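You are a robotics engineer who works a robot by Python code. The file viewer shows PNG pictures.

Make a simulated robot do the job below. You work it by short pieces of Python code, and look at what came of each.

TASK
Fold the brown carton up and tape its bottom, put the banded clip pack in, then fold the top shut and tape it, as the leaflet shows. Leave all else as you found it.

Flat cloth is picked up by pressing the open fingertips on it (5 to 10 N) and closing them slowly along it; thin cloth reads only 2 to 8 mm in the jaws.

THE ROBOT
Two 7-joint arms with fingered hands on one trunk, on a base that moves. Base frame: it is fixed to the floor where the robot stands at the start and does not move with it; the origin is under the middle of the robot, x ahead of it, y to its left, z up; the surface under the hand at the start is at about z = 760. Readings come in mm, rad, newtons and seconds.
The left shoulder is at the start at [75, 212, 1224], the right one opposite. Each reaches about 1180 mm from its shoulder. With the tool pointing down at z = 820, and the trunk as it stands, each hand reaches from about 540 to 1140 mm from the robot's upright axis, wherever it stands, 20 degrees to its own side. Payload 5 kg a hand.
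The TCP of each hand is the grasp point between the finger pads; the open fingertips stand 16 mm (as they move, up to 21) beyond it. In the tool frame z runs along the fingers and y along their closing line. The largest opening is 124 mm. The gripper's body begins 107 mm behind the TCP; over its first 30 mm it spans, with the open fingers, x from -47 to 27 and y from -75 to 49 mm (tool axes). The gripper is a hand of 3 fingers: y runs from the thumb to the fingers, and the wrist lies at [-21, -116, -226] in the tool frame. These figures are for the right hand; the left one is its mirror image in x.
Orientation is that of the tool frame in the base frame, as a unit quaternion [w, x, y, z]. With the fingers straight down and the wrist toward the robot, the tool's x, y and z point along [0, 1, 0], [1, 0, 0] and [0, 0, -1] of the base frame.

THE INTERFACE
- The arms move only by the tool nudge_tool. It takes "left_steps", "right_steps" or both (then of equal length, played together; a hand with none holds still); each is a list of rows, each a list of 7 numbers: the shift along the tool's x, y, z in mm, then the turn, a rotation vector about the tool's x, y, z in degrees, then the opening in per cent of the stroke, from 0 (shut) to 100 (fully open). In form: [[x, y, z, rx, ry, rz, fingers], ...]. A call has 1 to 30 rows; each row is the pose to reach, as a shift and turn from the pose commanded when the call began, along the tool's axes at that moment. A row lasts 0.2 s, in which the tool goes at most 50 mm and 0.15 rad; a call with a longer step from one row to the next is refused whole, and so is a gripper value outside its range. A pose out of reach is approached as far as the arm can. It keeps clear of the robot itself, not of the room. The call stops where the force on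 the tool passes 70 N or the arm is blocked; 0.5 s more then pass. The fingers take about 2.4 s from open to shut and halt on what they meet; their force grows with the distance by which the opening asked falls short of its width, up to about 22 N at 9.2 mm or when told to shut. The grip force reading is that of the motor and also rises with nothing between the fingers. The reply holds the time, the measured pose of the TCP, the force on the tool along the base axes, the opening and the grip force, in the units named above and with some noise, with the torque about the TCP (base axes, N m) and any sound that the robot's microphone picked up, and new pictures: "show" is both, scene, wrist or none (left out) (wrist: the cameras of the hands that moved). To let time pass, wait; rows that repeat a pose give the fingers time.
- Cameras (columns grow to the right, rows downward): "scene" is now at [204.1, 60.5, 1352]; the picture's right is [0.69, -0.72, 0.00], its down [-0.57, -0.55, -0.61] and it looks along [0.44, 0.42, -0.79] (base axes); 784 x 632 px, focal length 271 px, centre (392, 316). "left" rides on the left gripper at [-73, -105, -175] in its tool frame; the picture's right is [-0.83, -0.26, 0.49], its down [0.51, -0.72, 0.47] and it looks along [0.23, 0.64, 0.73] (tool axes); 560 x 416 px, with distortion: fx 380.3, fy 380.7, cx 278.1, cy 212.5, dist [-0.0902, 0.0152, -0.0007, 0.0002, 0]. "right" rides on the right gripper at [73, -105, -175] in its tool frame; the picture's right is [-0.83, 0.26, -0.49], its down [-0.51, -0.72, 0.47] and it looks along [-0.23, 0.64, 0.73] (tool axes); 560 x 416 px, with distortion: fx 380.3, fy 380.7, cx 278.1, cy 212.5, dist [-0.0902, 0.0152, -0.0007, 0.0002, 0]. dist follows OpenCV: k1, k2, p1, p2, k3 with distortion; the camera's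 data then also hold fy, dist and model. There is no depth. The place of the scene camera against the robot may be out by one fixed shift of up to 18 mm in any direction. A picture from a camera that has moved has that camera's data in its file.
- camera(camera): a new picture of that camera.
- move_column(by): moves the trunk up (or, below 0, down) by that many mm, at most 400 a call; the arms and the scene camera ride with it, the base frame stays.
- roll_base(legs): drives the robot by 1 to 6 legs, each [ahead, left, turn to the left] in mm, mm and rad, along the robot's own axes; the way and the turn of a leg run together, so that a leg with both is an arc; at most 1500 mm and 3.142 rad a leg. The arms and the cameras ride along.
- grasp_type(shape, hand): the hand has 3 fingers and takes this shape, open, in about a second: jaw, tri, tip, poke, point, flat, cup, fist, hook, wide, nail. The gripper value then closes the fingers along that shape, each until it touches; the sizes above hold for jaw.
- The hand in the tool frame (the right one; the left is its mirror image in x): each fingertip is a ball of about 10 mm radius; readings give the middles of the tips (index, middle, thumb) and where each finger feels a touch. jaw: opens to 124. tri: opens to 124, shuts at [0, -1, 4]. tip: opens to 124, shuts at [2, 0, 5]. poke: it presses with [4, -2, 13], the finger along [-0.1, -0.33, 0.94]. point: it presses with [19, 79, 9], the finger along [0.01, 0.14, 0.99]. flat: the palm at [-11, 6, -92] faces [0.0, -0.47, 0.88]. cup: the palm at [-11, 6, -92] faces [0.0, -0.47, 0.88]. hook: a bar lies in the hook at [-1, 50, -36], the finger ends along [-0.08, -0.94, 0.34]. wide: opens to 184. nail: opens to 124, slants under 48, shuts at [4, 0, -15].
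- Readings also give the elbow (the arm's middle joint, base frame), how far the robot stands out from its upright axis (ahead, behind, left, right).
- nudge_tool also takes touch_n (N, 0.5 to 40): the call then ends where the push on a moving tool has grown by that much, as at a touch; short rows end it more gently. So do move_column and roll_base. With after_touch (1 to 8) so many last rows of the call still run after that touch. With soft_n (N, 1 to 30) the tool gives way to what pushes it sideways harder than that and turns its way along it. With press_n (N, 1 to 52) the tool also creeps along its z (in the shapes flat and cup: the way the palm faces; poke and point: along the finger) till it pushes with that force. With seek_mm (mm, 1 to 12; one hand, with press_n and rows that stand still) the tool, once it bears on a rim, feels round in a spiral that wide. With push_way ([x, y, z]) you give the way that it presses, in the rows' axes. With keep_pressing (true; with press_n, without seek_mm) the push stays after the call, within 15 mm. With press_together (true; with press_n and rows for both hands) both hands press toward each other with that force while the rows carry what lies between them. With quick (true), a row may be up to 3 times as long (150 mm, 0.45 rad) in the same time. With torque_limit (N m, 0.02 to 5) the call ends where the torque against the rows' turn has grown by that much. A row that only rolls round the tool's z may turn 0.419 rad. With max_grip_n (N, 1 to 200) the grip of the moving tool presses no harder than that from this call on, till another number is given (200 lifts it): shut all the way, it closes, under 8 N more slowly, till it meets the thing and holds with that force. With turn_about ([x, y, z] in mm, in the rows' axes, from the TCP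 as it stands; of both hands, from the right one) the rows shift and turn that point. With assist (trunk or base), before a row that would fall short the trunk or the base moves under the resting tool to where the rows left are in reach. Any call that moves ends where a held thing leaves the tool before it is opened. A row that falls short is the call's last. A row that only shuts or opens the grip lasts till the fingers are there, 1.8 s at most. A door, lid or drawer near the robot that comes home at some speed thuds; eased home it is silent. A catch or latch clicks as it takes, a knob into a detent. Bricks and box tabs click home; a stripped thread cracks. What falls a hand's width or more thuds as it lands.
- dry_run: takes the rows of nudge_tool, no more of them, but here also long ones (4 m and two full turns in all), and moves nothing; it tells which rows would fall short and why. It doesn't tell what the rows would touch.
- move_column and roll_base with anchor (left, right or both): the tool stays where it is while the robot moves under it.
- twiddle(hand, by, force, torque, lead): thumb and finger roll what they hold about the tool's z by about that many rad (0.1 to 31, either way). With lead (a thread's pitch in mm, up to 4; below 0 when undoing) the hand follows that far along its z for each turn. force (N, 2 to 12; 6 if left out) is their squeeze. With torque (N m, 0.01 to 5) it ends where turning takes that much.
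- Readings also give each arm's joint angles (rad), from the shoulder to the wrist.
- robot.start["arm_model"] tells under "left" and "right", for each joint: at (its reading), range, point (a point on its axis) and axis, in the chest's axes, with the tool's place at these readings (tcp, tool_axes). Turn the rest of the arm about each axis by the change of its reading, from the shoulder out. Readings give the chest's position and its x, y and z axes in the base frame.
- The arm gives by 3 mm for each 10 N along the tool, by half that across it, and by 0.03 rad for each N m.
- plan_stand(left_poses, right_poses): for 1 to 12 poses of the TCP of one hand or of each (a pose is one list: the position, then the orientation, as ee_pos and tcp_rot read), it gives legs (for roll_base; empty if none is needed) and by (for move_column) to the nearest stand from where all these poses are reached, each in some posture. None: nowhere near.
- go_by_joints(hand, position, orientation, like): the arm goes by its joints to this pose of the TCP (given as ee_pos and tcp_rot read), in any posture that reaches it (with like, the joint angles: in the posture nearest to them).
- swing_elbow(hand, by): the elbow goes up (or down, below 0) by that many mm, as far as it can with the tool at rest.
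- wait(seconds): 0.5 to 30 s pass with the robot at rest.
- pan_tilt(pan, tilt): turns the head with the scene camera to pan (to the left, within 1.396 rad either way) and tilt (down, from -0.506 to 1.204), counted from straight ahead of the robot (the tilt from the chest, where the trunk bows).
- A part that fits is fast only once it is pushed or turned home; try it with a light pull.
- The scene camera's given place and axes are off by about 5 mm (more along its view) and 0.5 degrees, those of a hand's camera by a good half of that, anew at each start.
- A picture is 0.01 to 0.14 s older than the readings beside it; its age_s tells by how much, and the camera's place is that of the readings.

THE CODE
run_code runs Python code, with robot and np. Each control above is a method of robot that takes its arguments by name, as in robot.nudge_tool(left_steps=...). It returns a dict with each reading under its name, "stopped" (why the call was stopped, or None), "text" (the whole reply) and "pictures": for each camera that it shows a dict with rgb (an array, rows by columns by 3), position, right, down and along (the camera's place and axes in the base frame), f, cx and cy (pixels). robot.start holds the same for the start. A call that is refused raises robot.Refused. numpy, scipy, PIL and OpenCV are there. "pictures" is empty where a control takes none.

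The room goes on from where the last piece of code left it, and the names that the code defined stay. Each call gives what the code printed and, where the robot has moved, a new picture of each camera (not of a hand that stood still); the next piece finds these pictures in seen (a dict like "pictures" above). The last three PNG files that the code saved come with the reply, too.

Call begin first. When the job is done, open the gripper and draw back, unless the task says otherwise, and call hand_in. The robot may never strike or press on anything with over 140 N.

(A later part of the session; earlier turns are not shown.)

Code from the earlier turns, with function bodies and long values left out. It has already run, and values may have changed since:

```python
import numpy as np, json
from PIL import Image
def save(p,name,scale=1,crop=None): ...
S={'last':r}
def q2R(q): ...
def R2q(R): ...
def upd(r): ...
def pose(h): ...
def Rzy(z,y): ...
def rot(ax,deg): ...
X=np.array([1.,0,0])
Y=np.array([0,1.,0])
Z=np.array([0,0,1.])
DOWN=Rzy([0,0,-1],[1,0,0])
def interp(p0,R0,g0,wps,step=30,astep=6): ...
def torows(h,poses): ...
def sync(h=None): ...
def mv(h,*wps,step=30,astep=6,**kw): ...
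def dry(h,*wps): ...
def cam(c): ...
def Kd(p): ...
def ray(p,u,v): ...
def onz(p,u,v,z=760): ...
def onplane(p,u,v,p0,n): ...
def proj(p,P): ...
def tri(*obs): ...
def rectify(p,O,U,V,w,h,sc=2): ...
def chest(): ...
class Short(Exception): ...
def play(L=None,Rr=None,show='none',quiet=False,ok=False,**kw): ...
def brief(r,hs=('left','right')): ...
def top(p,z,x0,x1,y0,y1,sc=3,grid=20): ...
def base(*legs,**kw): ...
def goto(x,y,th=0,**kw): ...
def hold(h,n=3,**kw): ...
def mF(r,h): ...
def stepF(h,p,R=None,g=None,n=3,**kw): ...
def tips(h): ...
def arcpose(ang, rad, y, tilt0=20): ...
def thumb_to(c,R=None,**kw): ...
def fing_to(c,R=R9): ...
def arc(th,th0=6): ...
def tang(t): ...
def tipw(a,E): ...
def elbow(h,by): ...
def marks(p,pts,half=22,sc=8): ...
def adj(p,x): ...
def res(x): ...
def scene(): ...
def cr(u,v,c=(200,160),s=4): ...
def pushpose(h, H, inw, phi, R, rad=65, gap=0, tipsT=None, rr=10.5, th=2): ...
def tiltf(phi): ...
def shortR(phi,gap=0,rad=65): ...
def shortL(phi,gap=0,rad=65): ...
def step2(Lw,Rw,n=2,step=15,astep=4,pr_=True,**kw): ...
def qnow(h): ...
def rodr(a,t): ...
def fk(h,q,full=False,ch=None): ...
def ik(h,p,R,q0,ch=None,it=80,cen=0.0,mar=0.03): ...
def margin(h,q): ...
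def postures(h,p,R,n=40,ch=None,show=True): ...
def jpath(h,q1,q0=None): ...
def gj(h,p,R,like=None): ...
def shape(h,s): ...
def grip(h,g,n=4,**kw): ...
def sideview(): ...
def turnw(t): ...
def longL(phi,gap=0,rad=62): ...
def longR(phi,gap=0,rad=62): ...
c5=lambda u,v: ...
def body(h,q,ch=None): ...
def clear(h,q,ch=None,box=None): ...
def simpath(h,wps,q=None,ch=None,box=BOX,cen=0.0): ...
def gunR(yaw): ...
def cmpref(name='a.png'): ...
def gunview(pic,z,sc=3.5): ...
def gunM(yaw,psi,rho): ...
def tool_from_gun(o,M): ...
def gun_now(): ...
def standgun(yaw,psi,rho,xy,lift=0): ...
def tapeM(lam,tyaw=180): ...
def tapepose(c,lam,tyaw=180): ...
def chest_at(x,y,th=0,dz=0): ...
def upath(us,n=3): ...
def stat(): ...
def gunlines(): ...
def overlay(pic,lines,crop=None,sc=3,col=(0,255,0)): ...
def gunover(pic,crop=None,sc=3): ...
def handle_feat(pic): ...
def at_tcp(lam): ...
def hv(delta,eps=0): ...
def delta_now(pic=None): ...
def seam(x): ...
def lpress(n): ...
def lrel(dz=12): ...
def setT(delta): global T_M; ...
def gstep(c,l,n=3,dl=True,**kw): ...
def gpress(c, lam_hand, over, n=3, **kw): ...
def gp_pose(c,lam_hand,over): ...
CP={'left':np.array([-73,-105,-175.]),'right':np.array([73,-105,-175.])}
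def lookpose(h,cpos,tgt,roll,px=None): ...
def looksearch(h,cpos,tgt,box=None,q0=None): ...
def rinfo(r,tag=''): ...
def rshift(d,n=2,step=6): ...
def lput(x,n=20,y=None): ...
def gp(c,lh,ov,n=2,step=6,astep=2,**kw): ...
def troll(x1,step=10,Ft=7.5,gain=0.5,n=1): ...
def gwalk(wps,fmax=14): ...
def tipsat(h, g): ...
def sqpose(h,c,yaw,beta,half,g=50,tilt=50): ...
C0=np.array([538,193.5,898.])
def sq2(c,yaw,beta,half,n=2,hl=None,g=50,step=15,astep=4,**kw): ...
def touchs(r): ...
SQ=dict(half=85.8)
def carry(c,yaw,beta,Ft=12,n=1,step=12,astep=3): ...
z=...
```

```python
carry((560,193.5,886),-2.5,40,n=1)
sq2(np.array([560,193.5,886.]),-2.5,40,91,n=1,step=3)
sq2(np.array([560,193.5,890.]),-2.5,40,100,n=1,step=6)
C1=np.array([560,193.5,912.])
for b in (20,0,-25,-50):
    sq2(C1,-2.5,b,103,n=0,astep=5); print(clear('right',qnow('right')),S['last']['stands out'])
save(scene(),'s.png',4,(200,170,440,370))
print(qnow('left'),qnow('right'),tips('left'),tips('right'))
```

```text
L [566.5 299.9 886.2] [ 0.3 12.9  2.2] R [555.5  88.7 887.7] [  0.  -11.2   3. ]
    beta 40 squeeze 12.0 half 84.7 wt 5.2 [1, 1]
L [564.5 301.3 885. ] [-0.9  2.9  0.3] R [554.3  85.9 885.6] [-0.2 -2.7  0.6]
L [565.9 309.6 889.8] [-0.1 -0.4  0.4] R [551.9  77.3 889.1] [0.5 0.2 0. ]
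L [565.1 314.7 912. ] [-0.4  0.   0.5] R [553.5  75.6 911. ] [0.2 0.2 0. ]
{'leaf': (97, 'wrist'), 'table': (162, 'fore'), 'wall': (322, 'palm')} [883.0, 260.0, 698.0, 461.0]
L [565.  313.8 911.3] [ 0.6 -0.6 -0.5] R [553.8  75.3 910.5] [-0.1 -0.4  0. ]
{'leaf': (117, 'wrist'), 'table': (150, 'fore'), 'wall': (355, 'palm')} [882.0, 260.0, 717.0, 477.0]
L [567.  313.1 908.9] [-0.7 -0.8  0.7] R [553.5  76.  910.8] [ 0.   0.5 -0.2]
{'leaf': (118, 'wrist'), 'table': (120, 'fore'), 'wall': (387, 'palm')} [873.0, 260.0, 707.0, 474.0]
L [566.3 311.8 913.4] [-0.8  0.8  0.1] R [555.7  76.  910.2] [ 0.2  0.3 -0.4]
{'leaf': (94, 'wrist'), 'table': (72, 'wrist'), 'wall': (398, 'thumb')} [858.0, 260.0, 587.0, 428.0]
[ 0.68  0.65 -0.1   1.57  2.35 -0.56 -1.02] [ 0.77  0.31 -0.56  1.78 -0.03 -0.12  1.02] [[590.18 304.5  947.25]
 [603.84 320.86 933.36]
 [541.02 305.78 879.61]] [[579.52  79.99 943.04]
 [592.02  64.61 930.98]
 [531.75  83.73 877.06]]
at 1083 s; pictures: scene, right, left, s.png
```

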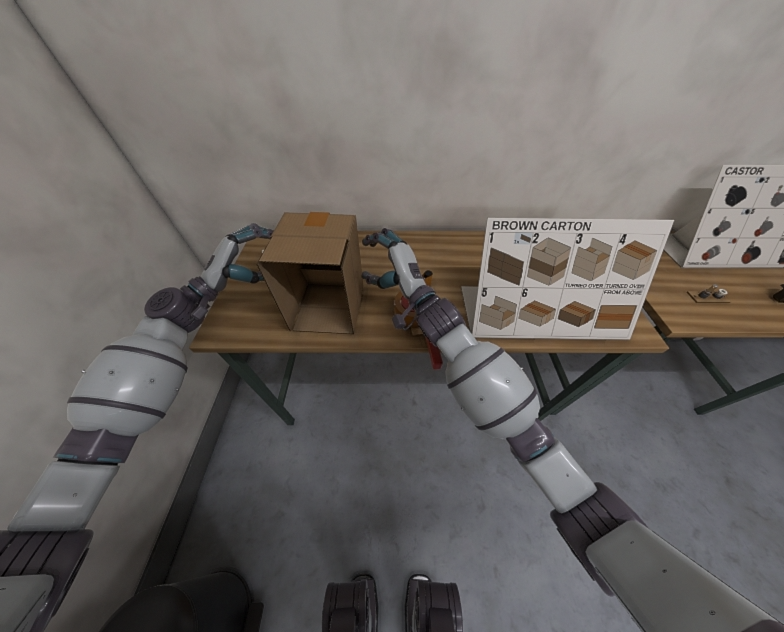

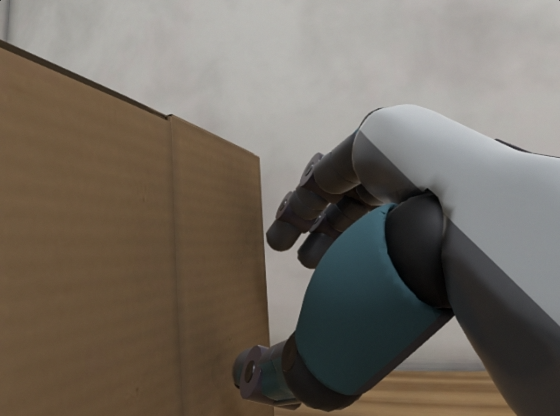

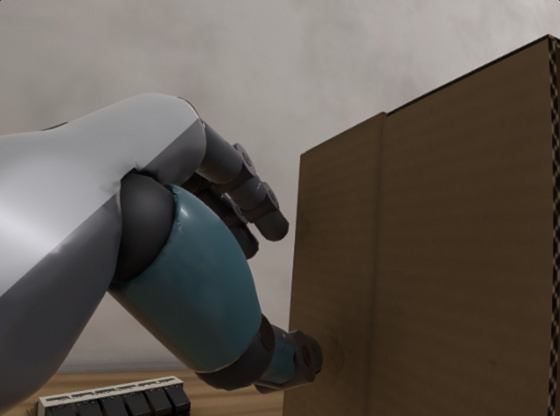

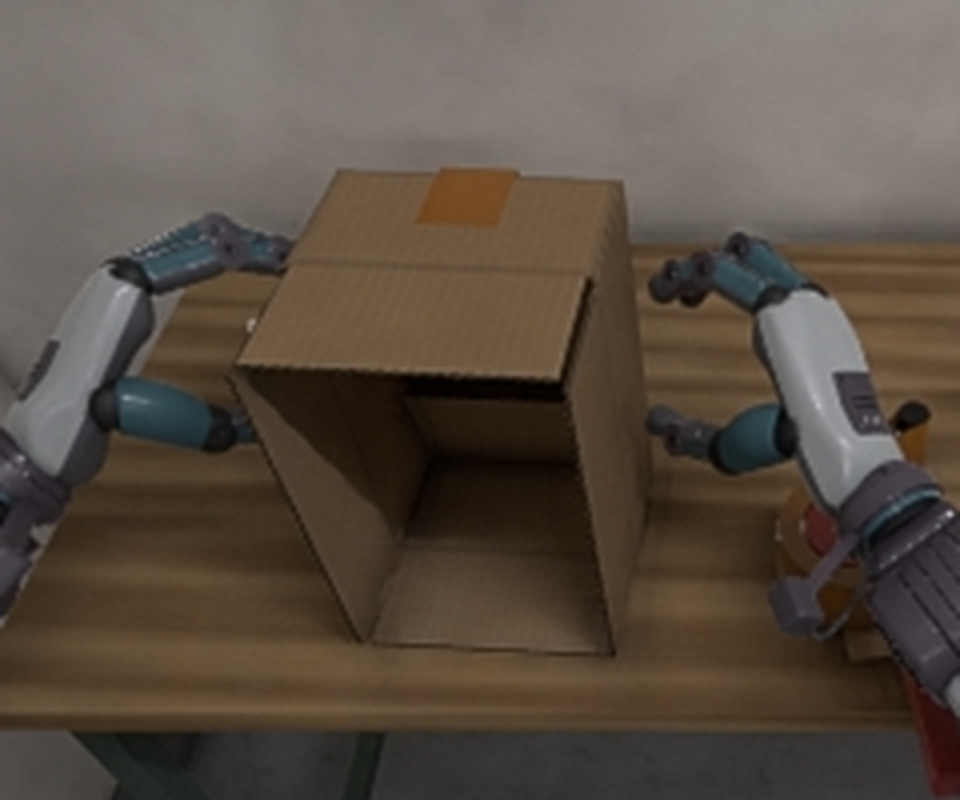

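```python
for h in('right','left'):
    simpath(h,[sqpose(h,[565,200,950],-6,-5,87),sqpose(h,[575,212,930],-14,40,87),sqpose(h,[575,212,811],-14,40,87),sqpose(h,[575,212,815],-14,40,103)],box=None)
for half in (94,90,88,86.5,85.5,84.5):
    r=sq2(C1,-2.5,-50,half,n=2,step=6); print('   ',half,touchs(r))
    if min(abs(mF(r,'left')[1]),abs(mF(r,'right')[1]))>9.5: break
SQ['half']=half
for dz in (5,18,38): carry(C1+[0,0,dz],-2.5,-50)
```

```text
[554.  97. 949.] e 0.000 [ 1.03  0.31 -0.6   1.89  0.41 -1.05  1.26] m 0.62 el [ 107. -328.  857.] {'leaf': (141, 'fore'), 'table': (159, 'fore'), 'wall': (370, 'palm')}
[549. 112. 929.] e 0.000 [ 1.17  0.16 -0.49  1.65  0.76 -1.59  1.56] m 0.42 el [ 167. -261.  889.] {'leaf': (104, 'fore'), 'table': (149, 'elbow'), 'wall': (313, 'palm')}
[549. 112. 810.] e 0.000 [ 1.06  0.17 -0.52  1.55  0.72 -1.4   1.46] m 0.57 el [ 125. -264.  854.] {'leaf': (73, 'fore'), 'table': (99, 'fore'), 'wall': (313, 'palm')}
[545.  96. 814.] e 0.001 [ 1.05  0.19 -0.51  1.58  0.73 -1.42  1.46] m 0.59 el [ 120. -275.  853.] {'leaf': (71, 'fore'), 'table': (102, 'fore'), 'wall': (317, 'palm')}
[576. 303. 949.] e 0.000 [ 1.41  1.13 -1.07  1.61  1.99 -0.52  0.26] m 0.87 el [  38.  641. 1109.] {'leaf': (549, 'thumb'), 'table': (213, 'thumb'), 'wall': (89, 'elbow')}
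[599. 312. 929.] e 0.000 [ 1.75  0.8  -1.28  1.02  1.97 -1.39  0.51] m 0.62 el [ 186.  540. 1139.] {'leaf': (552, 'thumb'), 'table': (224, 'thumb'), 'wall': (189, 'elbow')}
[599. 312. 810.] e 0.000 [ 1.63  0.72 -1.29  0.88  1.97 -1.3   0.36] m 0.71 el [ 193.  512. 1089.] {'leaf': (559, 'thumb'), 'table': (105, 'thumb'), 'wall': (206, 'palm')}
[603. 328. 814.] e 0.000 [ 1.64  0.72 -1.29  0.83  1.98 -1.33  0.33] m 0.68 el [ 196.  510. 1092.] {'leaf': (574, 'thumb'), 'table': (109, 'thumb'), 'wall': (202, 'palm')}
L [565.1 303.6 913.3] [0.11 0.   0.02] R [554.6  84.2 913.3] [ 0.15  0.13 -0.08]
    94 []
L [564.4 300.  914.5] [0.02 2.3  0.34] R [557.3  86.7 909.6] [ 0.06 -2.41  0.79]
    90 ['left_touch: [-, -, [-3.0, -46.7, 16.3]]', 'right_touch: [[13.2, 43.0, 15.9], -, [4.0, -46.6, 16.7]]']
L [564.2 299.5 914.3] [-0.39  6.28  1.19] R [557.4  86.6 909.7] [-0.08 -5.48  0.28]
    88 ['left_touch: [-, -, [-3.7, -47.3, 16.1]]', 'right_touch: [[13.3, 43.3, 16.1], -, [3.8, -47.2, 15.4]]']
L [565.  299.9 915.9] [-0.07  9.62  0.83] R [557.8  87.1 910.1] [ 0.78 -8.72  0.33]
    86.5 ['left_touch: [-, -, [-5.0, -48.0, 16.1]]', 'right_touch: [[14.7, 43.5, 15.6], -, [4.4, -46.9, 15.2]]']
L [565.  299.9 915.9] [-0.14 12.17  0.2 ] R [557.5  86.9 910.3] [  0.35 -12.83   0.74]
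    85.5 ['left_touch: [-, -, [-4.2, -48.8, 15.9]]', 'right_touch: [[13.4, 43.1, 16.9], -, [4.8, -47.4, 16.0]]']
L [565.2 300.8 918.3] [-0.2 11.8 -0.2] R [557.5  87.1 915.4] [  0.5 -12.   -0.4]
    beta -50 squeeze 11.9 half 85.5 wt -0.6 [2, 1]
L [565.4 300.7 930.3] [-1.3 13.3 -2.4] R [556.9  86.6 928.2] [ -0.4 -13.1   0.5]
    beta -50 squeeze 13.2 half 85.5 wt -1.9 [2, 1]
L [564.3 300.2 951.1] [-0.6 13.2 -0.9] R [557.5  85.9 947.3] [ -0.1 -12.3  -0.4]
    beta -50 squeeze 12.7 half 85.8 wt -1.3 [2, 1]
at 1091 s; pictures: scene, right, left
```

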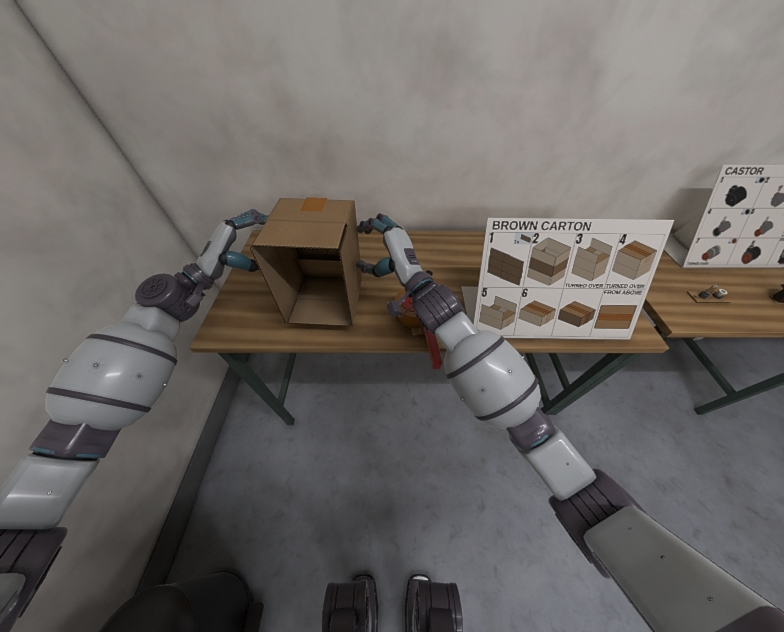

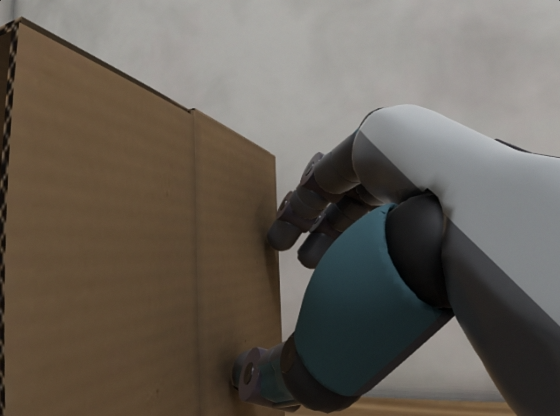

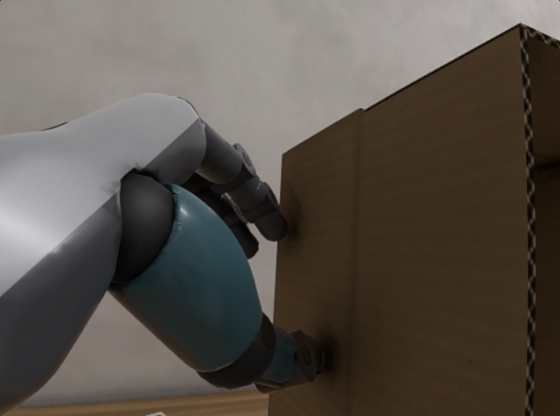

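```python
TOE=dict(left=1.2,right=0.4)
def sqpose(h,c,yaw,beta,half,g=50,tilt=50):
    s=1 if h=='right' else -1; T=tipsat(h,g); R0=rot(X,s*tilt)@DOWN
    for _ in range(4):
        P=T@R0.T; inw=s*P[:,1]; k=np.argmax(inw[:2]); dv=P[k]-P[2]
        R0=rot(Z,-np.degrees(np.arctan2(dv[1],dv[0])))@R0
    R0=rot(Z,s*TOE[h])@R0
    P=T@R0.T; m=(P[k]+P[2])/2
    p0=np.array([0,-s*(half+10.5),0])-m
    G=rot(Z,yaw)@rot(Y,beta)
    return np.array(c)+G@p0,G@R0,g
carry(C1+[0,0,38],-2.5,-50,n=2); print(touchs(S['last']))
for i,b in enumerate(range(-40,41,10)):
    t=(i+1)/9
    f=carry(C1+[15*t,18*t,38-20*t],-2.5-11.5*t,b,astep=2.5)
    if f<5 or f>22: break
print(qnow('left'),qnow('right'),S['last']['stands out'],clear('right',qnow('right')))
save(scene(),'s.png',4,(200,130,440,370))
```

```text
L [564.1 300.7 951.4] [ 0.31 12.28 -0.43] R [557.5  86.3 947.5] [ -0.28 -11.98  -0.32]
    beta -50 squeeze 12.1 half 85.9 wt -0.8 [1, 1]
['left_touch: [[-12.8, 42.6, 15.6], -, [-5.4, -47.3, 15.1]]', 'right_touch: [[14.3, 43.3, 16.9], -, [5.8, -46.8, 16.1]]']
L [568.2 302.3 951.2] [ 0.7 12.  -0.5] R [556.5  87.6 945.7] [ -0.6 -12.2  -1. ]
    beta -40 squeeze 12.1 half 86.0 wt -1.5 [1, 1]
L [571.8 304.1 946.3] [ 1.4 11.8 -0.3] R [555.   91.1 943.2] [ -1.  -12.4  -0.7]
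    beta -30 squeeze 12.2 half 86.0 wt -1.0 [1, 1]
L [577.3 305.3 943.7] [ 0.9 11.9  0.1] R [554.7  93.4 939.7] [ -1.2 -10.9  -0.8]
    beta -20 squeeze 11.4 half 86.0 wt -0.7 [1, 1]
L [580.5 306.9 943.6] [ 2.2 11.8  0. ] R [553.8  95.2 938.9] [ -1.6 -10.6  -0.8]
    beta -10 squeeze 11.4 half 85.9 wt -0.8 [1, 1]
L [583.8 308.5 940.7] [ 2.3 11.5 -1. ] R [552.8  98.2 936.7] [ -2.4 -10.   -1.9]
    beta 0 squeeze 11.0 half 85.7 wt -2.9 [1, 1]
L [589.5 310.5 939.3] [ 5.2 13.4 -0.6] R [551.6  99.5 934.8] [ -3.5 -13.4  -0.7]
    beta 10 squeeze 14.0 half 85.5 wt -1.3 [1, 1]
L [592.3 312.  934.6] [ 3.4 10.2 -1.2] R [551.6 102.2 931.9] [-3.8 -8.7 -0.2]
    beta 20 squeeze 10.0 half 86.0 wt -1.4 [1, 1]
L [596.1 312.6 932.4] [ 5.8 12.9 -1.2] R [550.9 106.4 931.3] [ -4.9 -12.9   1.3]
    beta 30 squeeze 13.8 half 85.5 wt 0.1 [1, 1]
L [599.7 314.5 931.4] [ 6.2 13.4 -2.8] R [548.4 108.6 928.3] [ -5.7 -11.9   2.5]
    beta 40 squeeze 13.7 half 85.9 wt -0.3 [1, 1]
[ 1.72  0.79 -1.22  1.    1.94 -1.42  0.5 ] [ 1.2   0.22 -0.55  1.64  0.83 -1.54  1.58] [936.0, 260.0, 628.0, 382.0] {'leaf': (98, 'fore'), 'table': (150, 'elbow'), 'wall': (311, 'palm')}
at 1108 s; pictures: scene, right, left, s.png
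```

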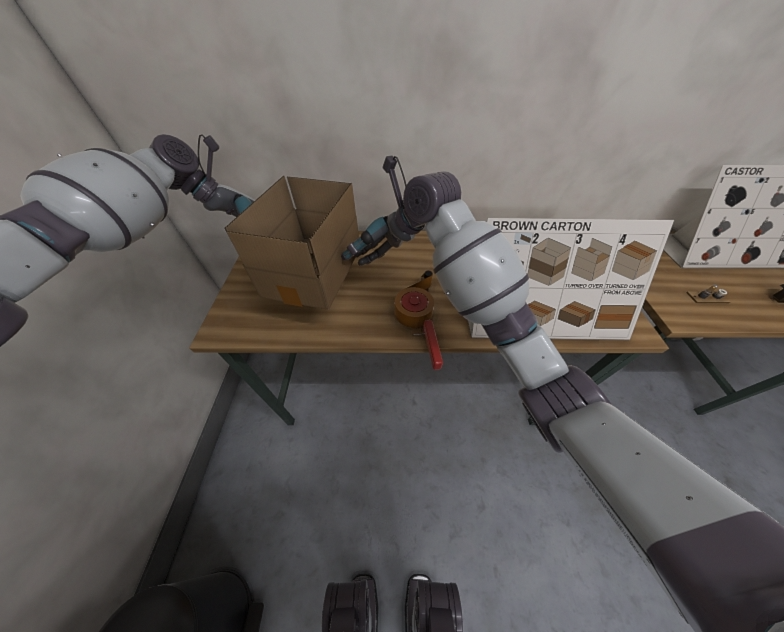

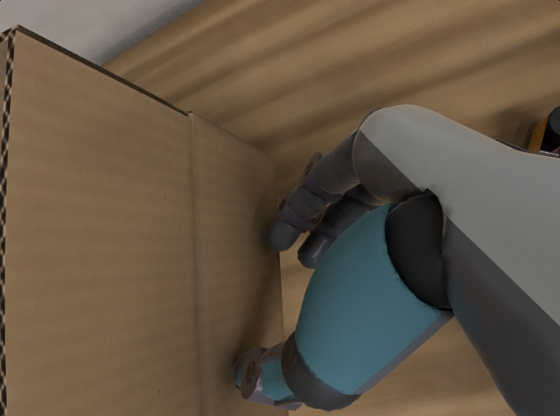

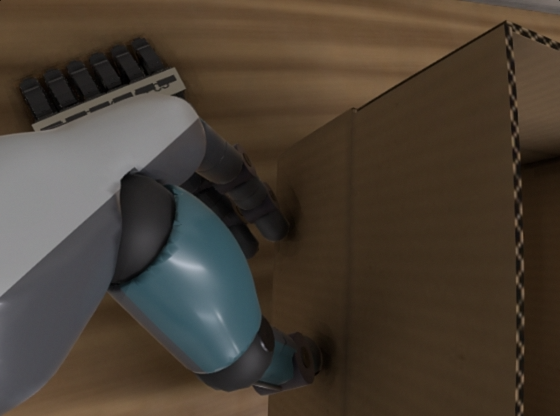

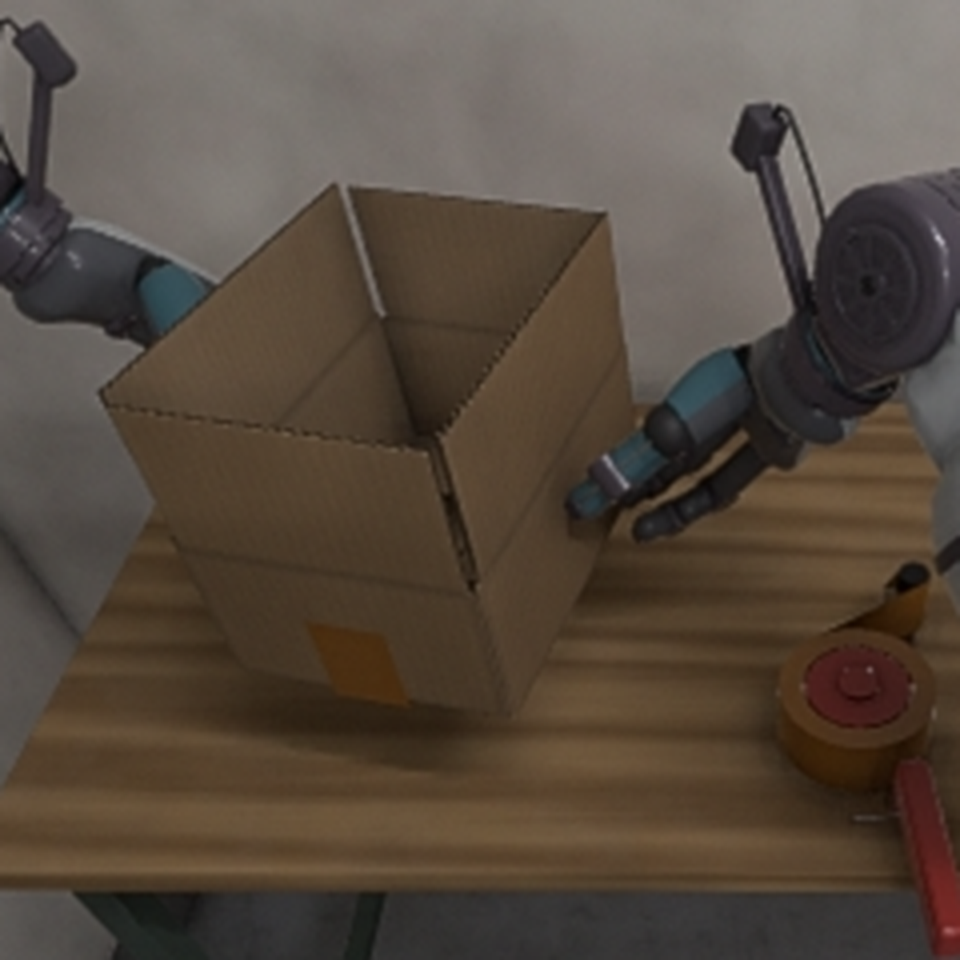

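```python
for z in (890,850,826,819,815,812,810,808,806):
    carry((575,211.5,z),-14,40,n=2)
    r=S['last']; wt=mF(r,'left')[2]+mF(r,'right')[2]
    print(clear('right',qnow('right'))['leaf'],tips('right')[:,2],tips('left')[:,2])
    if wt>0.8 and z<822: break
ZL=z
```

```text
L [602.  313.9 890.4] [ 4.69 11.19 -1.65] R [550.1 108.6 888. ] [ -4.46 -11.06   0.31]
    beta 40 squeeze 11.9 half 86.3 wt -1.3 [1, 1]
(87, 'fore') [863.9  851.07 912.43] [867.05 853.24 914.7 ]
L [601.4 315.4 850.8] [ 4.55 10.93 -1.74] R [549.5 108.5 848.4] [ -4.66 -11.31  -0.11]
    beta 40 squeeze 11.9 half 86.3 wt -1.9 [1, 1]
(74, 'fore') [825.25 811.44 873.39] [827.49 813.62 873.9 ]
L [600.9 315.3 826.5] [ 4.65 11.65 -1.35] R [549.4 107.9 823.9] [ -4.4  -11.61  -0.02]
    beta 40 squeeze 12.4 half 86.3 wt -1.4 [1, 1]
(68, 'fore') [801.01 786.96 848.15] [803.15 789.37 851.71]
L [600.1 315.4 820.1] [ 3.83  9.51 -1.37] R [549.6 109.4 816.2] [-3.35 -9.34 -0.11]
    beta 40 squeeze 10.0 half 86.4 wt -1.5 [1, 1]
(66, 'fore') [791.91 779.29 839.56] [795.54 782.9  845.37]
L [599.8 314.5 817. ] [ 3.91 10.53  0.01] R [548.1 108.6 812.3] [-3.69 -9.96  0.15]
    beta 40 squeeze 10.9 half 85.9 wt 0.2 [1, 1]
(65, 'fore') [788.95 775.39 837.27] [792.71 779.89 841.83]
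L [599.8 314.3 816.4] [ 3.36 10.88  2.26] R [548.6 107.2 811. ] [ -4.12 -10.18   2.59]
    beta 40 squeeze 11.1 half 85.6 wt 4.8 [1, 1]
(66, 'fore') [788.51 774.82 835.07] [792.87 779.28 841.22]
at 1116 s; pictures: scene, right, left
```

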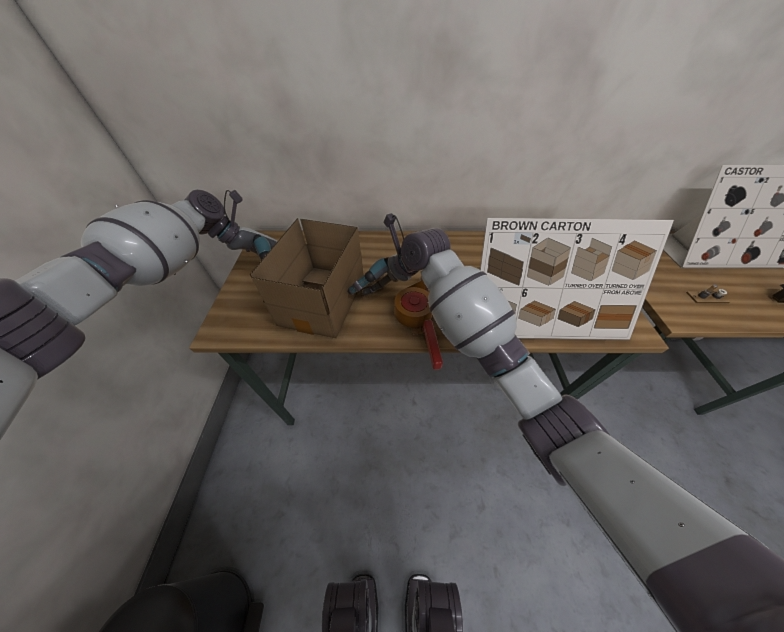

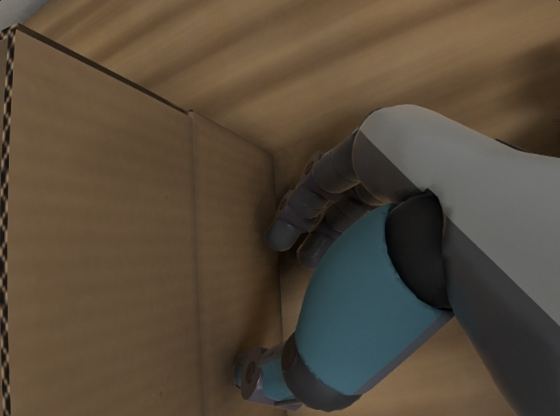

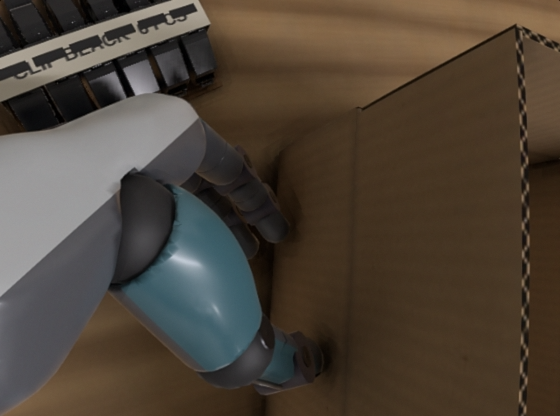

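```python
c=np.array([575,211.5,813.])
sq2(c,-14,40,91,n=1,step=3)
sq2(c+[0,0,4],-14,40,99,n=0,step=5)
sq2(c+[-10,0,50],-14,25,106,n=0)
sq2(c+[-30,0,190],-10,0,135,n=0,step=25,astep=5)
print(qnow('left'),qnow('right'))
ps=scene(); save(ps,'s.png',4,(200,180,440,370)); pl=cam('left'); pr=cam('right')
Image.fromarray(top(ps,950,380,720,60,380,3)).save('t.png')
```

```text
L [600.  316.3 816. ] [0.2 4.2 0.9] R [548.  105.7 811. ] [-0.3 -4.   1.7]
L [603.  322.  817.2] [ 0.  -0.5 -0.4] R [545.7  99.9 815.4] [ 1.1  0.1 -0.5]
L [593.6 328.2 863.3] [0.  0.3 0.2] R [533.8  91.4 859.9] [-1.1  0.   0.6]
L [ 570.8  358.9 1003.3] [0.4 0.2 0.1] R [ 519.    63.3 1002.4] [-1.4  0.4  0.1]
[ 1.45  1.13 -0.95  1.48  2.08 -0.84  0.17] [ 1.09  0.4  -0.6   2.04  0.47 -1.24  1.43]
at 1121 s; pictures: scene, right, left, s.png, t.png
```

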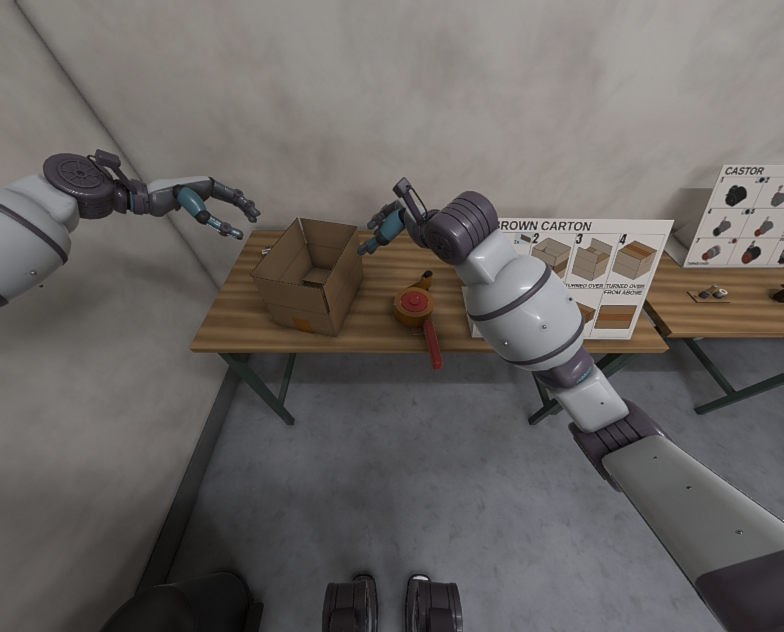

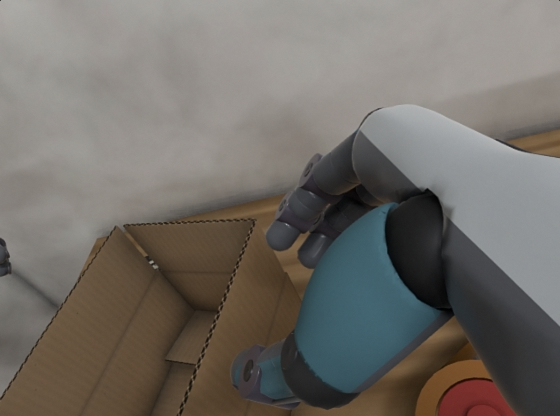

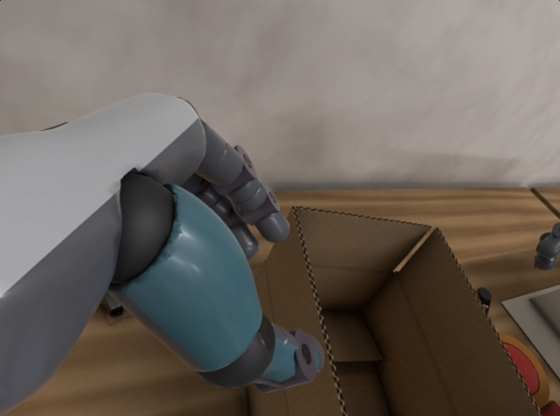

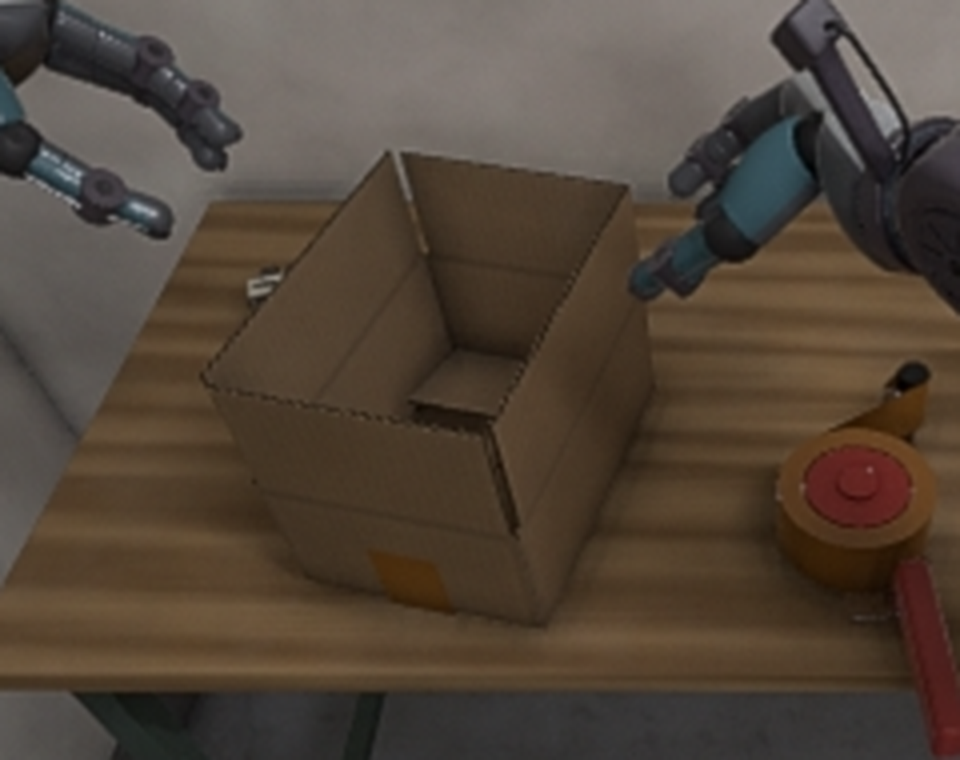

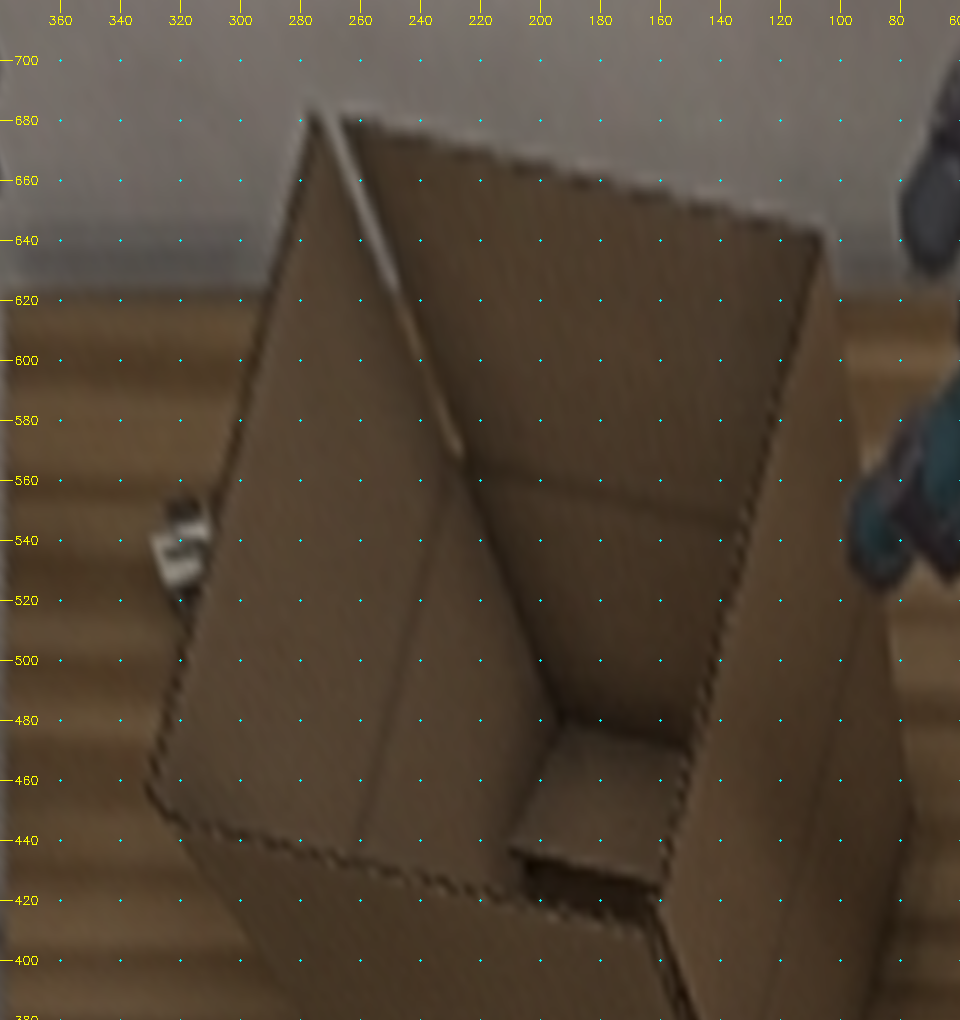

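```python
BX=(np.array([410,100,760.]),np.array([684,333,952.]))
Rv=rot(Z,0)@DOWN
pv=np.array([660,445,1010.])
simpath('left',[(np.array([600,420,1030.]),Rv),(pv,Rv)],box=BX)
r=mv('left',(np.array([600,420,1030.]),Rv),(pv,Rv),quiet=True); print(qnow('left'),S['last']['stands out'])
pA=cam('left'); save(pA,'l.png',2)
```

```text
[ 600.  420. 1030.] e 0.000 [ 1.82  1.09 -1.21  1.64  1.14 -1.17  0.56] m 0.84 el [  88.  628. 1189.] {'leaf': (561, 'cam'), 'table': (332, 'thumb'), 'wall': (102, 'elbow'), 'box': (161, 'thumb')}
[ 660.  445. 1010.] e 0.000 [ 1.82  0.99 -1.22  1.41  1.16 -1.11  0.44] m 0.89 el [ 126.  601. 1180.] {'leaf': (574, 'cam'), 'table': (312, 'thumb'), 'wall': (128, 'elbow'), 'box': (157, 'thumb')}
[ 1.83  0.99 -1.23  1.42  1.17 -1.11  0.45] [975.0, 260.0, 678.0, 470.0]
at 1124 s; pictures: scene, left, l.png
```

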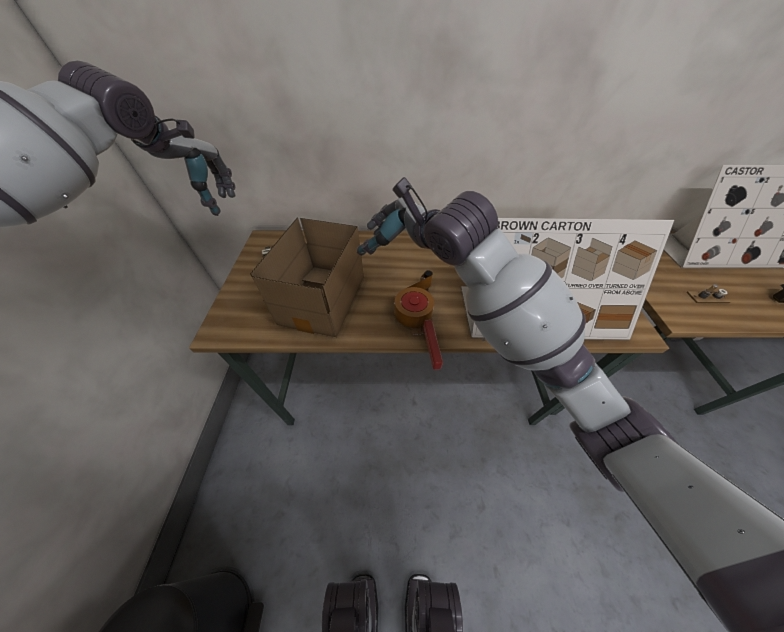

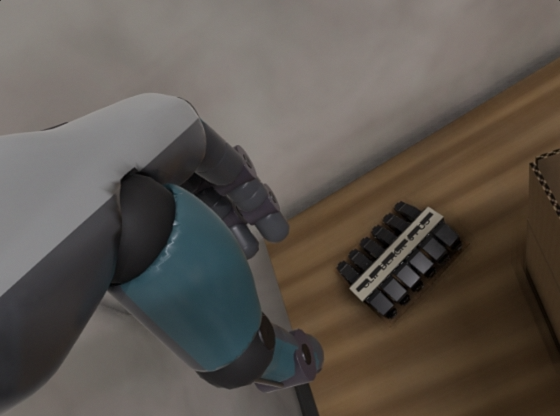

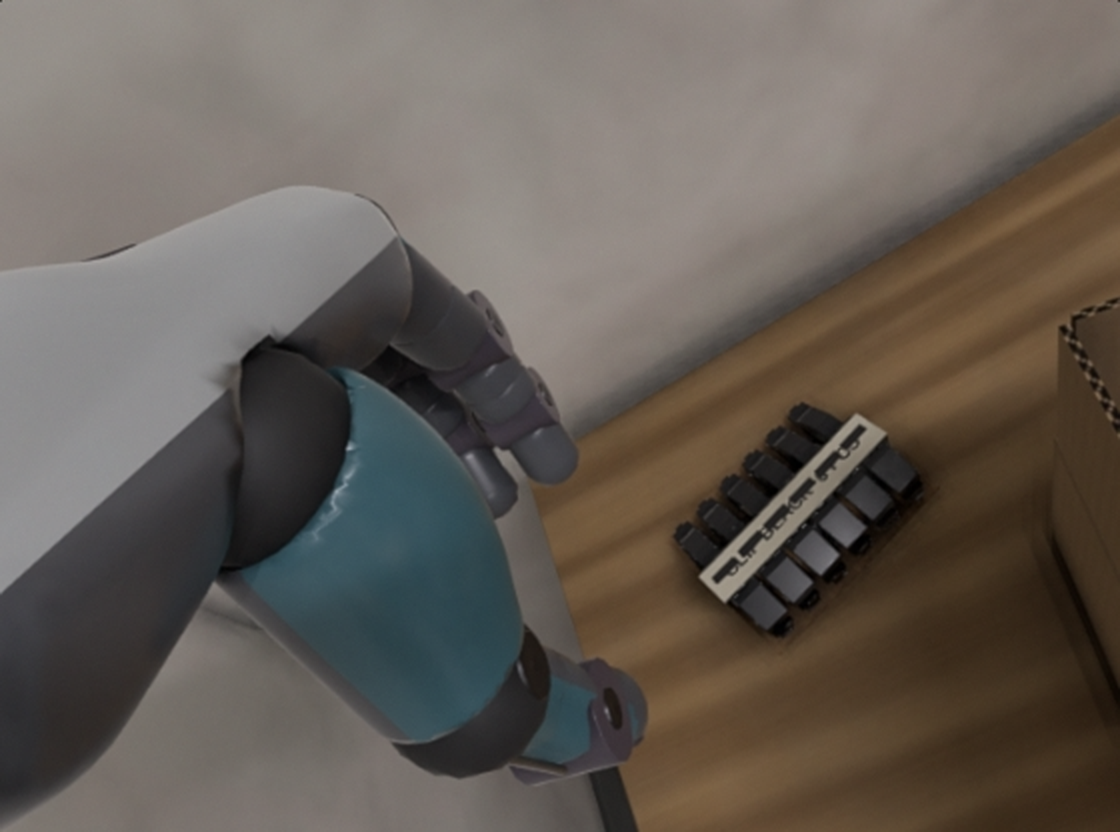

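```python
save(pA,'a.png',5,(320,185,480,335))
pv2=np.array([640,450,880.]); Rv2=rot(Z,10)@DOWN
q=simpath('left',[(pv2,Rv2)],box=BX)
r=mv('left',(pv2,Rv2),quiet=True); print(qnow('left'))
pB=cam('left'); save(pB,'b.png',2)
Image.fromarray(np.hstack([top(pA,760,680,840,290,470,3),top(pB,760,680,840,290,470,3)])).save('t.png')
```

```text
[640. 450. 880.] e 0.000 [ 1.68  1.   -1.29  1.46  0.96 -1.    0.75] m 1.01 el [ 108.  605. 1140.] {'leaf': (539, 'cam'), 'table': (182, 'thumb'), 'wall': (124, 'elbow'), 'box': (80, 'thumb')}
[ 1.67  1.   -1.28  1.48  0.94 -1.    0.76]
at 1125 s; pictures: scene, left, a.png, b.png, t.png
```

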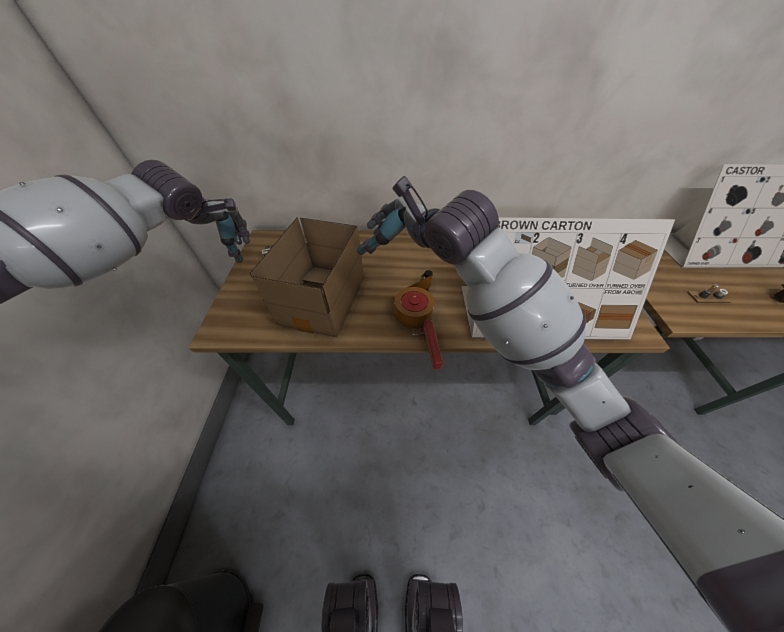

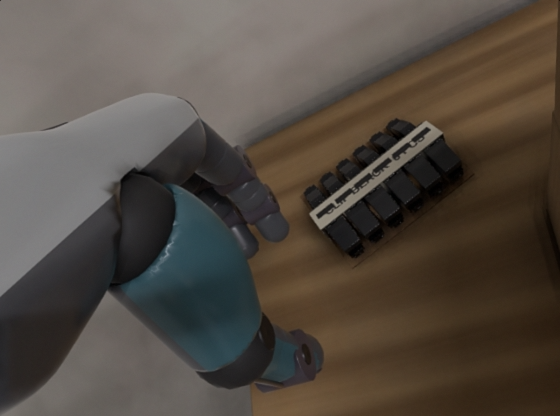

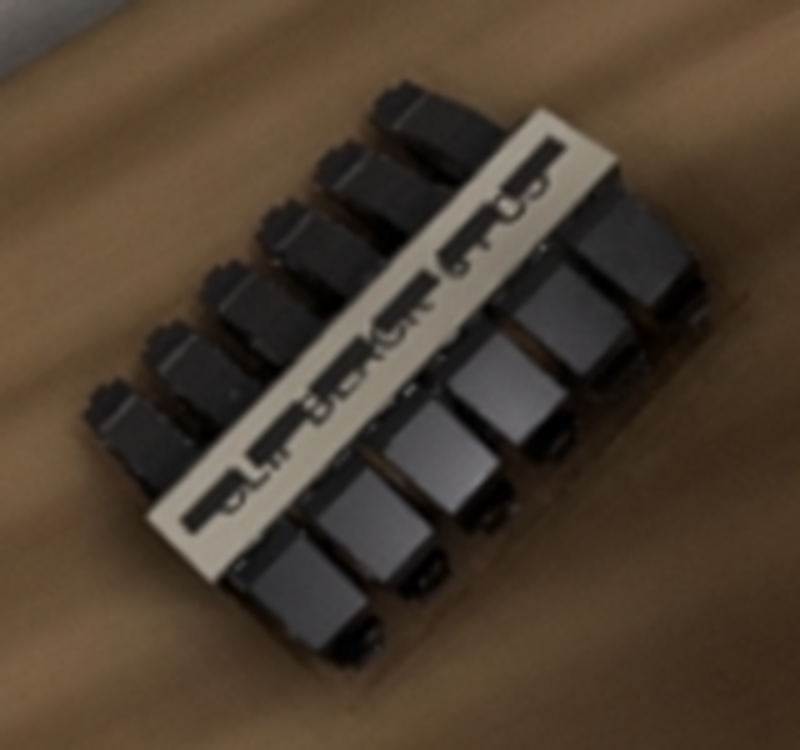

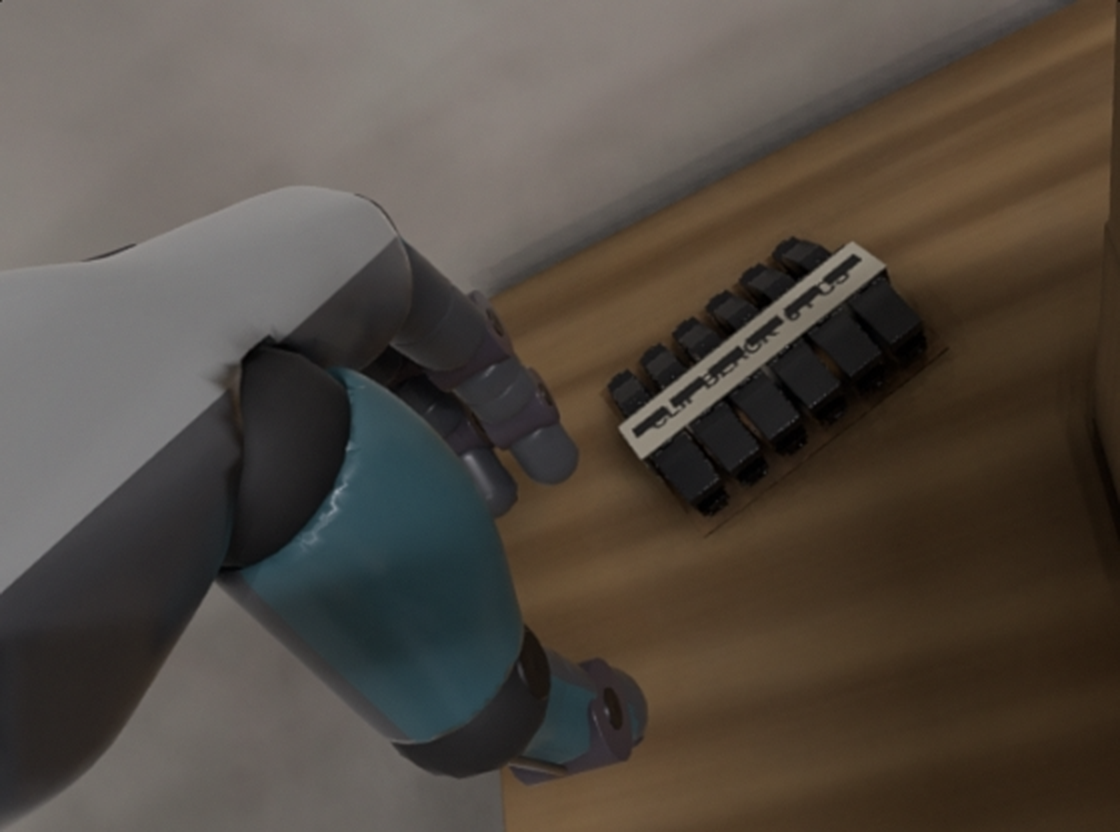

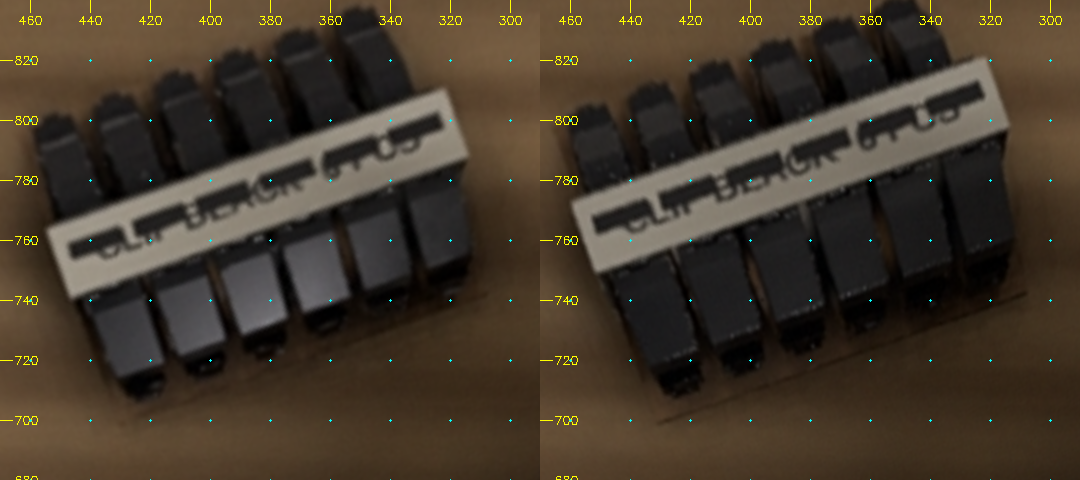

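```python
A=[(428.6,206.6),(444,217),(363.2,301.6),(349.6,288)]; B=[(426.5,121),(443.5,133.5),(321,229.5),(309,214)]
def tri2(p1,a,p2,b):
    o1,d1=ray(p1,*a); o2,d2=ray(p2,*b); M=np.c_[d1,-d2]; t=np.linalg.lstsq(M,o2-o1,rcond=None)[0]; P1=o1+d1*t[0]; P2=o2+d2*t[1]; return (P1+P2)/2,np.linalg.norm(P1-P2)
Pb=[tri2(pA,(a[0]-.5,a[1]-.5),pB,(b[0]-.5,b[1]-.5)) for a,b in zip(A,B)]
for p_ in Pb: print(p_)
print(np.mean([p_[0] for p_ in Pb],0))
for a,b in [((320+405/5,185+80/5),(792/2,237/2)),((320+105/5,185+378/5),(623/2,371/2)),((320+358/5,185+667/5),(710/2,516/2)),((320+690/5,185+315/5),(915/2,358/2))]: print('clip end',tri2(pA,a,pB,b))
```

```text
(array([791.74, 325.31, 790.98]), np.float64(0.06730132384787728))
(array([769.63, 318.36, 792.36]), np.float64(0.14021995168803134))
(array([724.01, 439.32, 797.01]), np.float64(0.2399978750003734))
(array([747.81, 448.27, 792.42]), np.float64(0.6967512544837317))
[758.3  382.81 793.19]
clip end (array([829.35, 346.5 , 771.18]), np.float64(0.20068024163654757))
clip end (array([798.74, 448.36, 766.82]), np.float64(0.0537407327256202))
clip end (array([702.01, 423.12, 770.  ]), np.float64(0.9568720656693277))
clip end (array([742.74, 321.39, 761.14]), np.float64(0.5211631036403237))
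at 1125 s; pictures: none, as the robot has not moved
```

```python
PK=np.array([763,384.5]); PYAW=19.4
def packR(yaw,tilt=14): return rot(Z,yaw)@rot(X,-tilt)@DOWN
Rg=packR(PYAW); print(Rg)
def packp(c,z,R): 
    off=R@np.array([2.0,0,0]); return np.array([c[0]-off[0],c[1]-off[1],z])
q=simpath('left',[(packp(PK,880,Rg),Rg),(packp(PK,782,Rg),Rg)],box=None)
P,R=fk('left',q); print('cam',P+R@CP['left'])
r=mv('left',(np.array([700,430,900.]),Rg,100),(packp(PK,850,Rg),Rg,100),quiet=True); hold('left',3); print(qnow('left'),tips('left'))
pC=cam('left'); save(pC,'c.png',2)
Image.fromarray(np.hstack([top(pC,760,680,840,290,470,3),top(pC,793,680,840,290,470,3)])).save('t.png')
```

```text
[[-0.32  0.94  0.08]
 [ 0.92  0.33 -0.23]
 [-0.24  0.   -0.97]]
[764. 383. 880.] e 0.000 [ 1.7   0.73 -1.22  1.09  1.02 -0.91  0.83] m 1.05 el [ 199.  518. 1114.] {'leaf': (511, 'cam'), 'table': (179, 'thumb'), 'wall': (143, 'palm')}
[764. 383. 782.] e 0.000 [ 1.61  0.68 -1.23  0.98  1.   -0.77  0.81] m 0.94 el [ 201.  496. 1074.] {'leaf': (511, 'cam'), 'table': (81, 'thumb'), 'wall': (143, 'palm')}
cam [674.06 320.92 969.47]
[ 1.68  0.72 -1.24  1.05  1.02 -0.86  0.83] [[835.18 399.69 849.41]
 [827.38 422.27 843.12]
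 [696.78 360.   849.79]]
at 1128 s; pictures: scene, left, c.png, t.png
```

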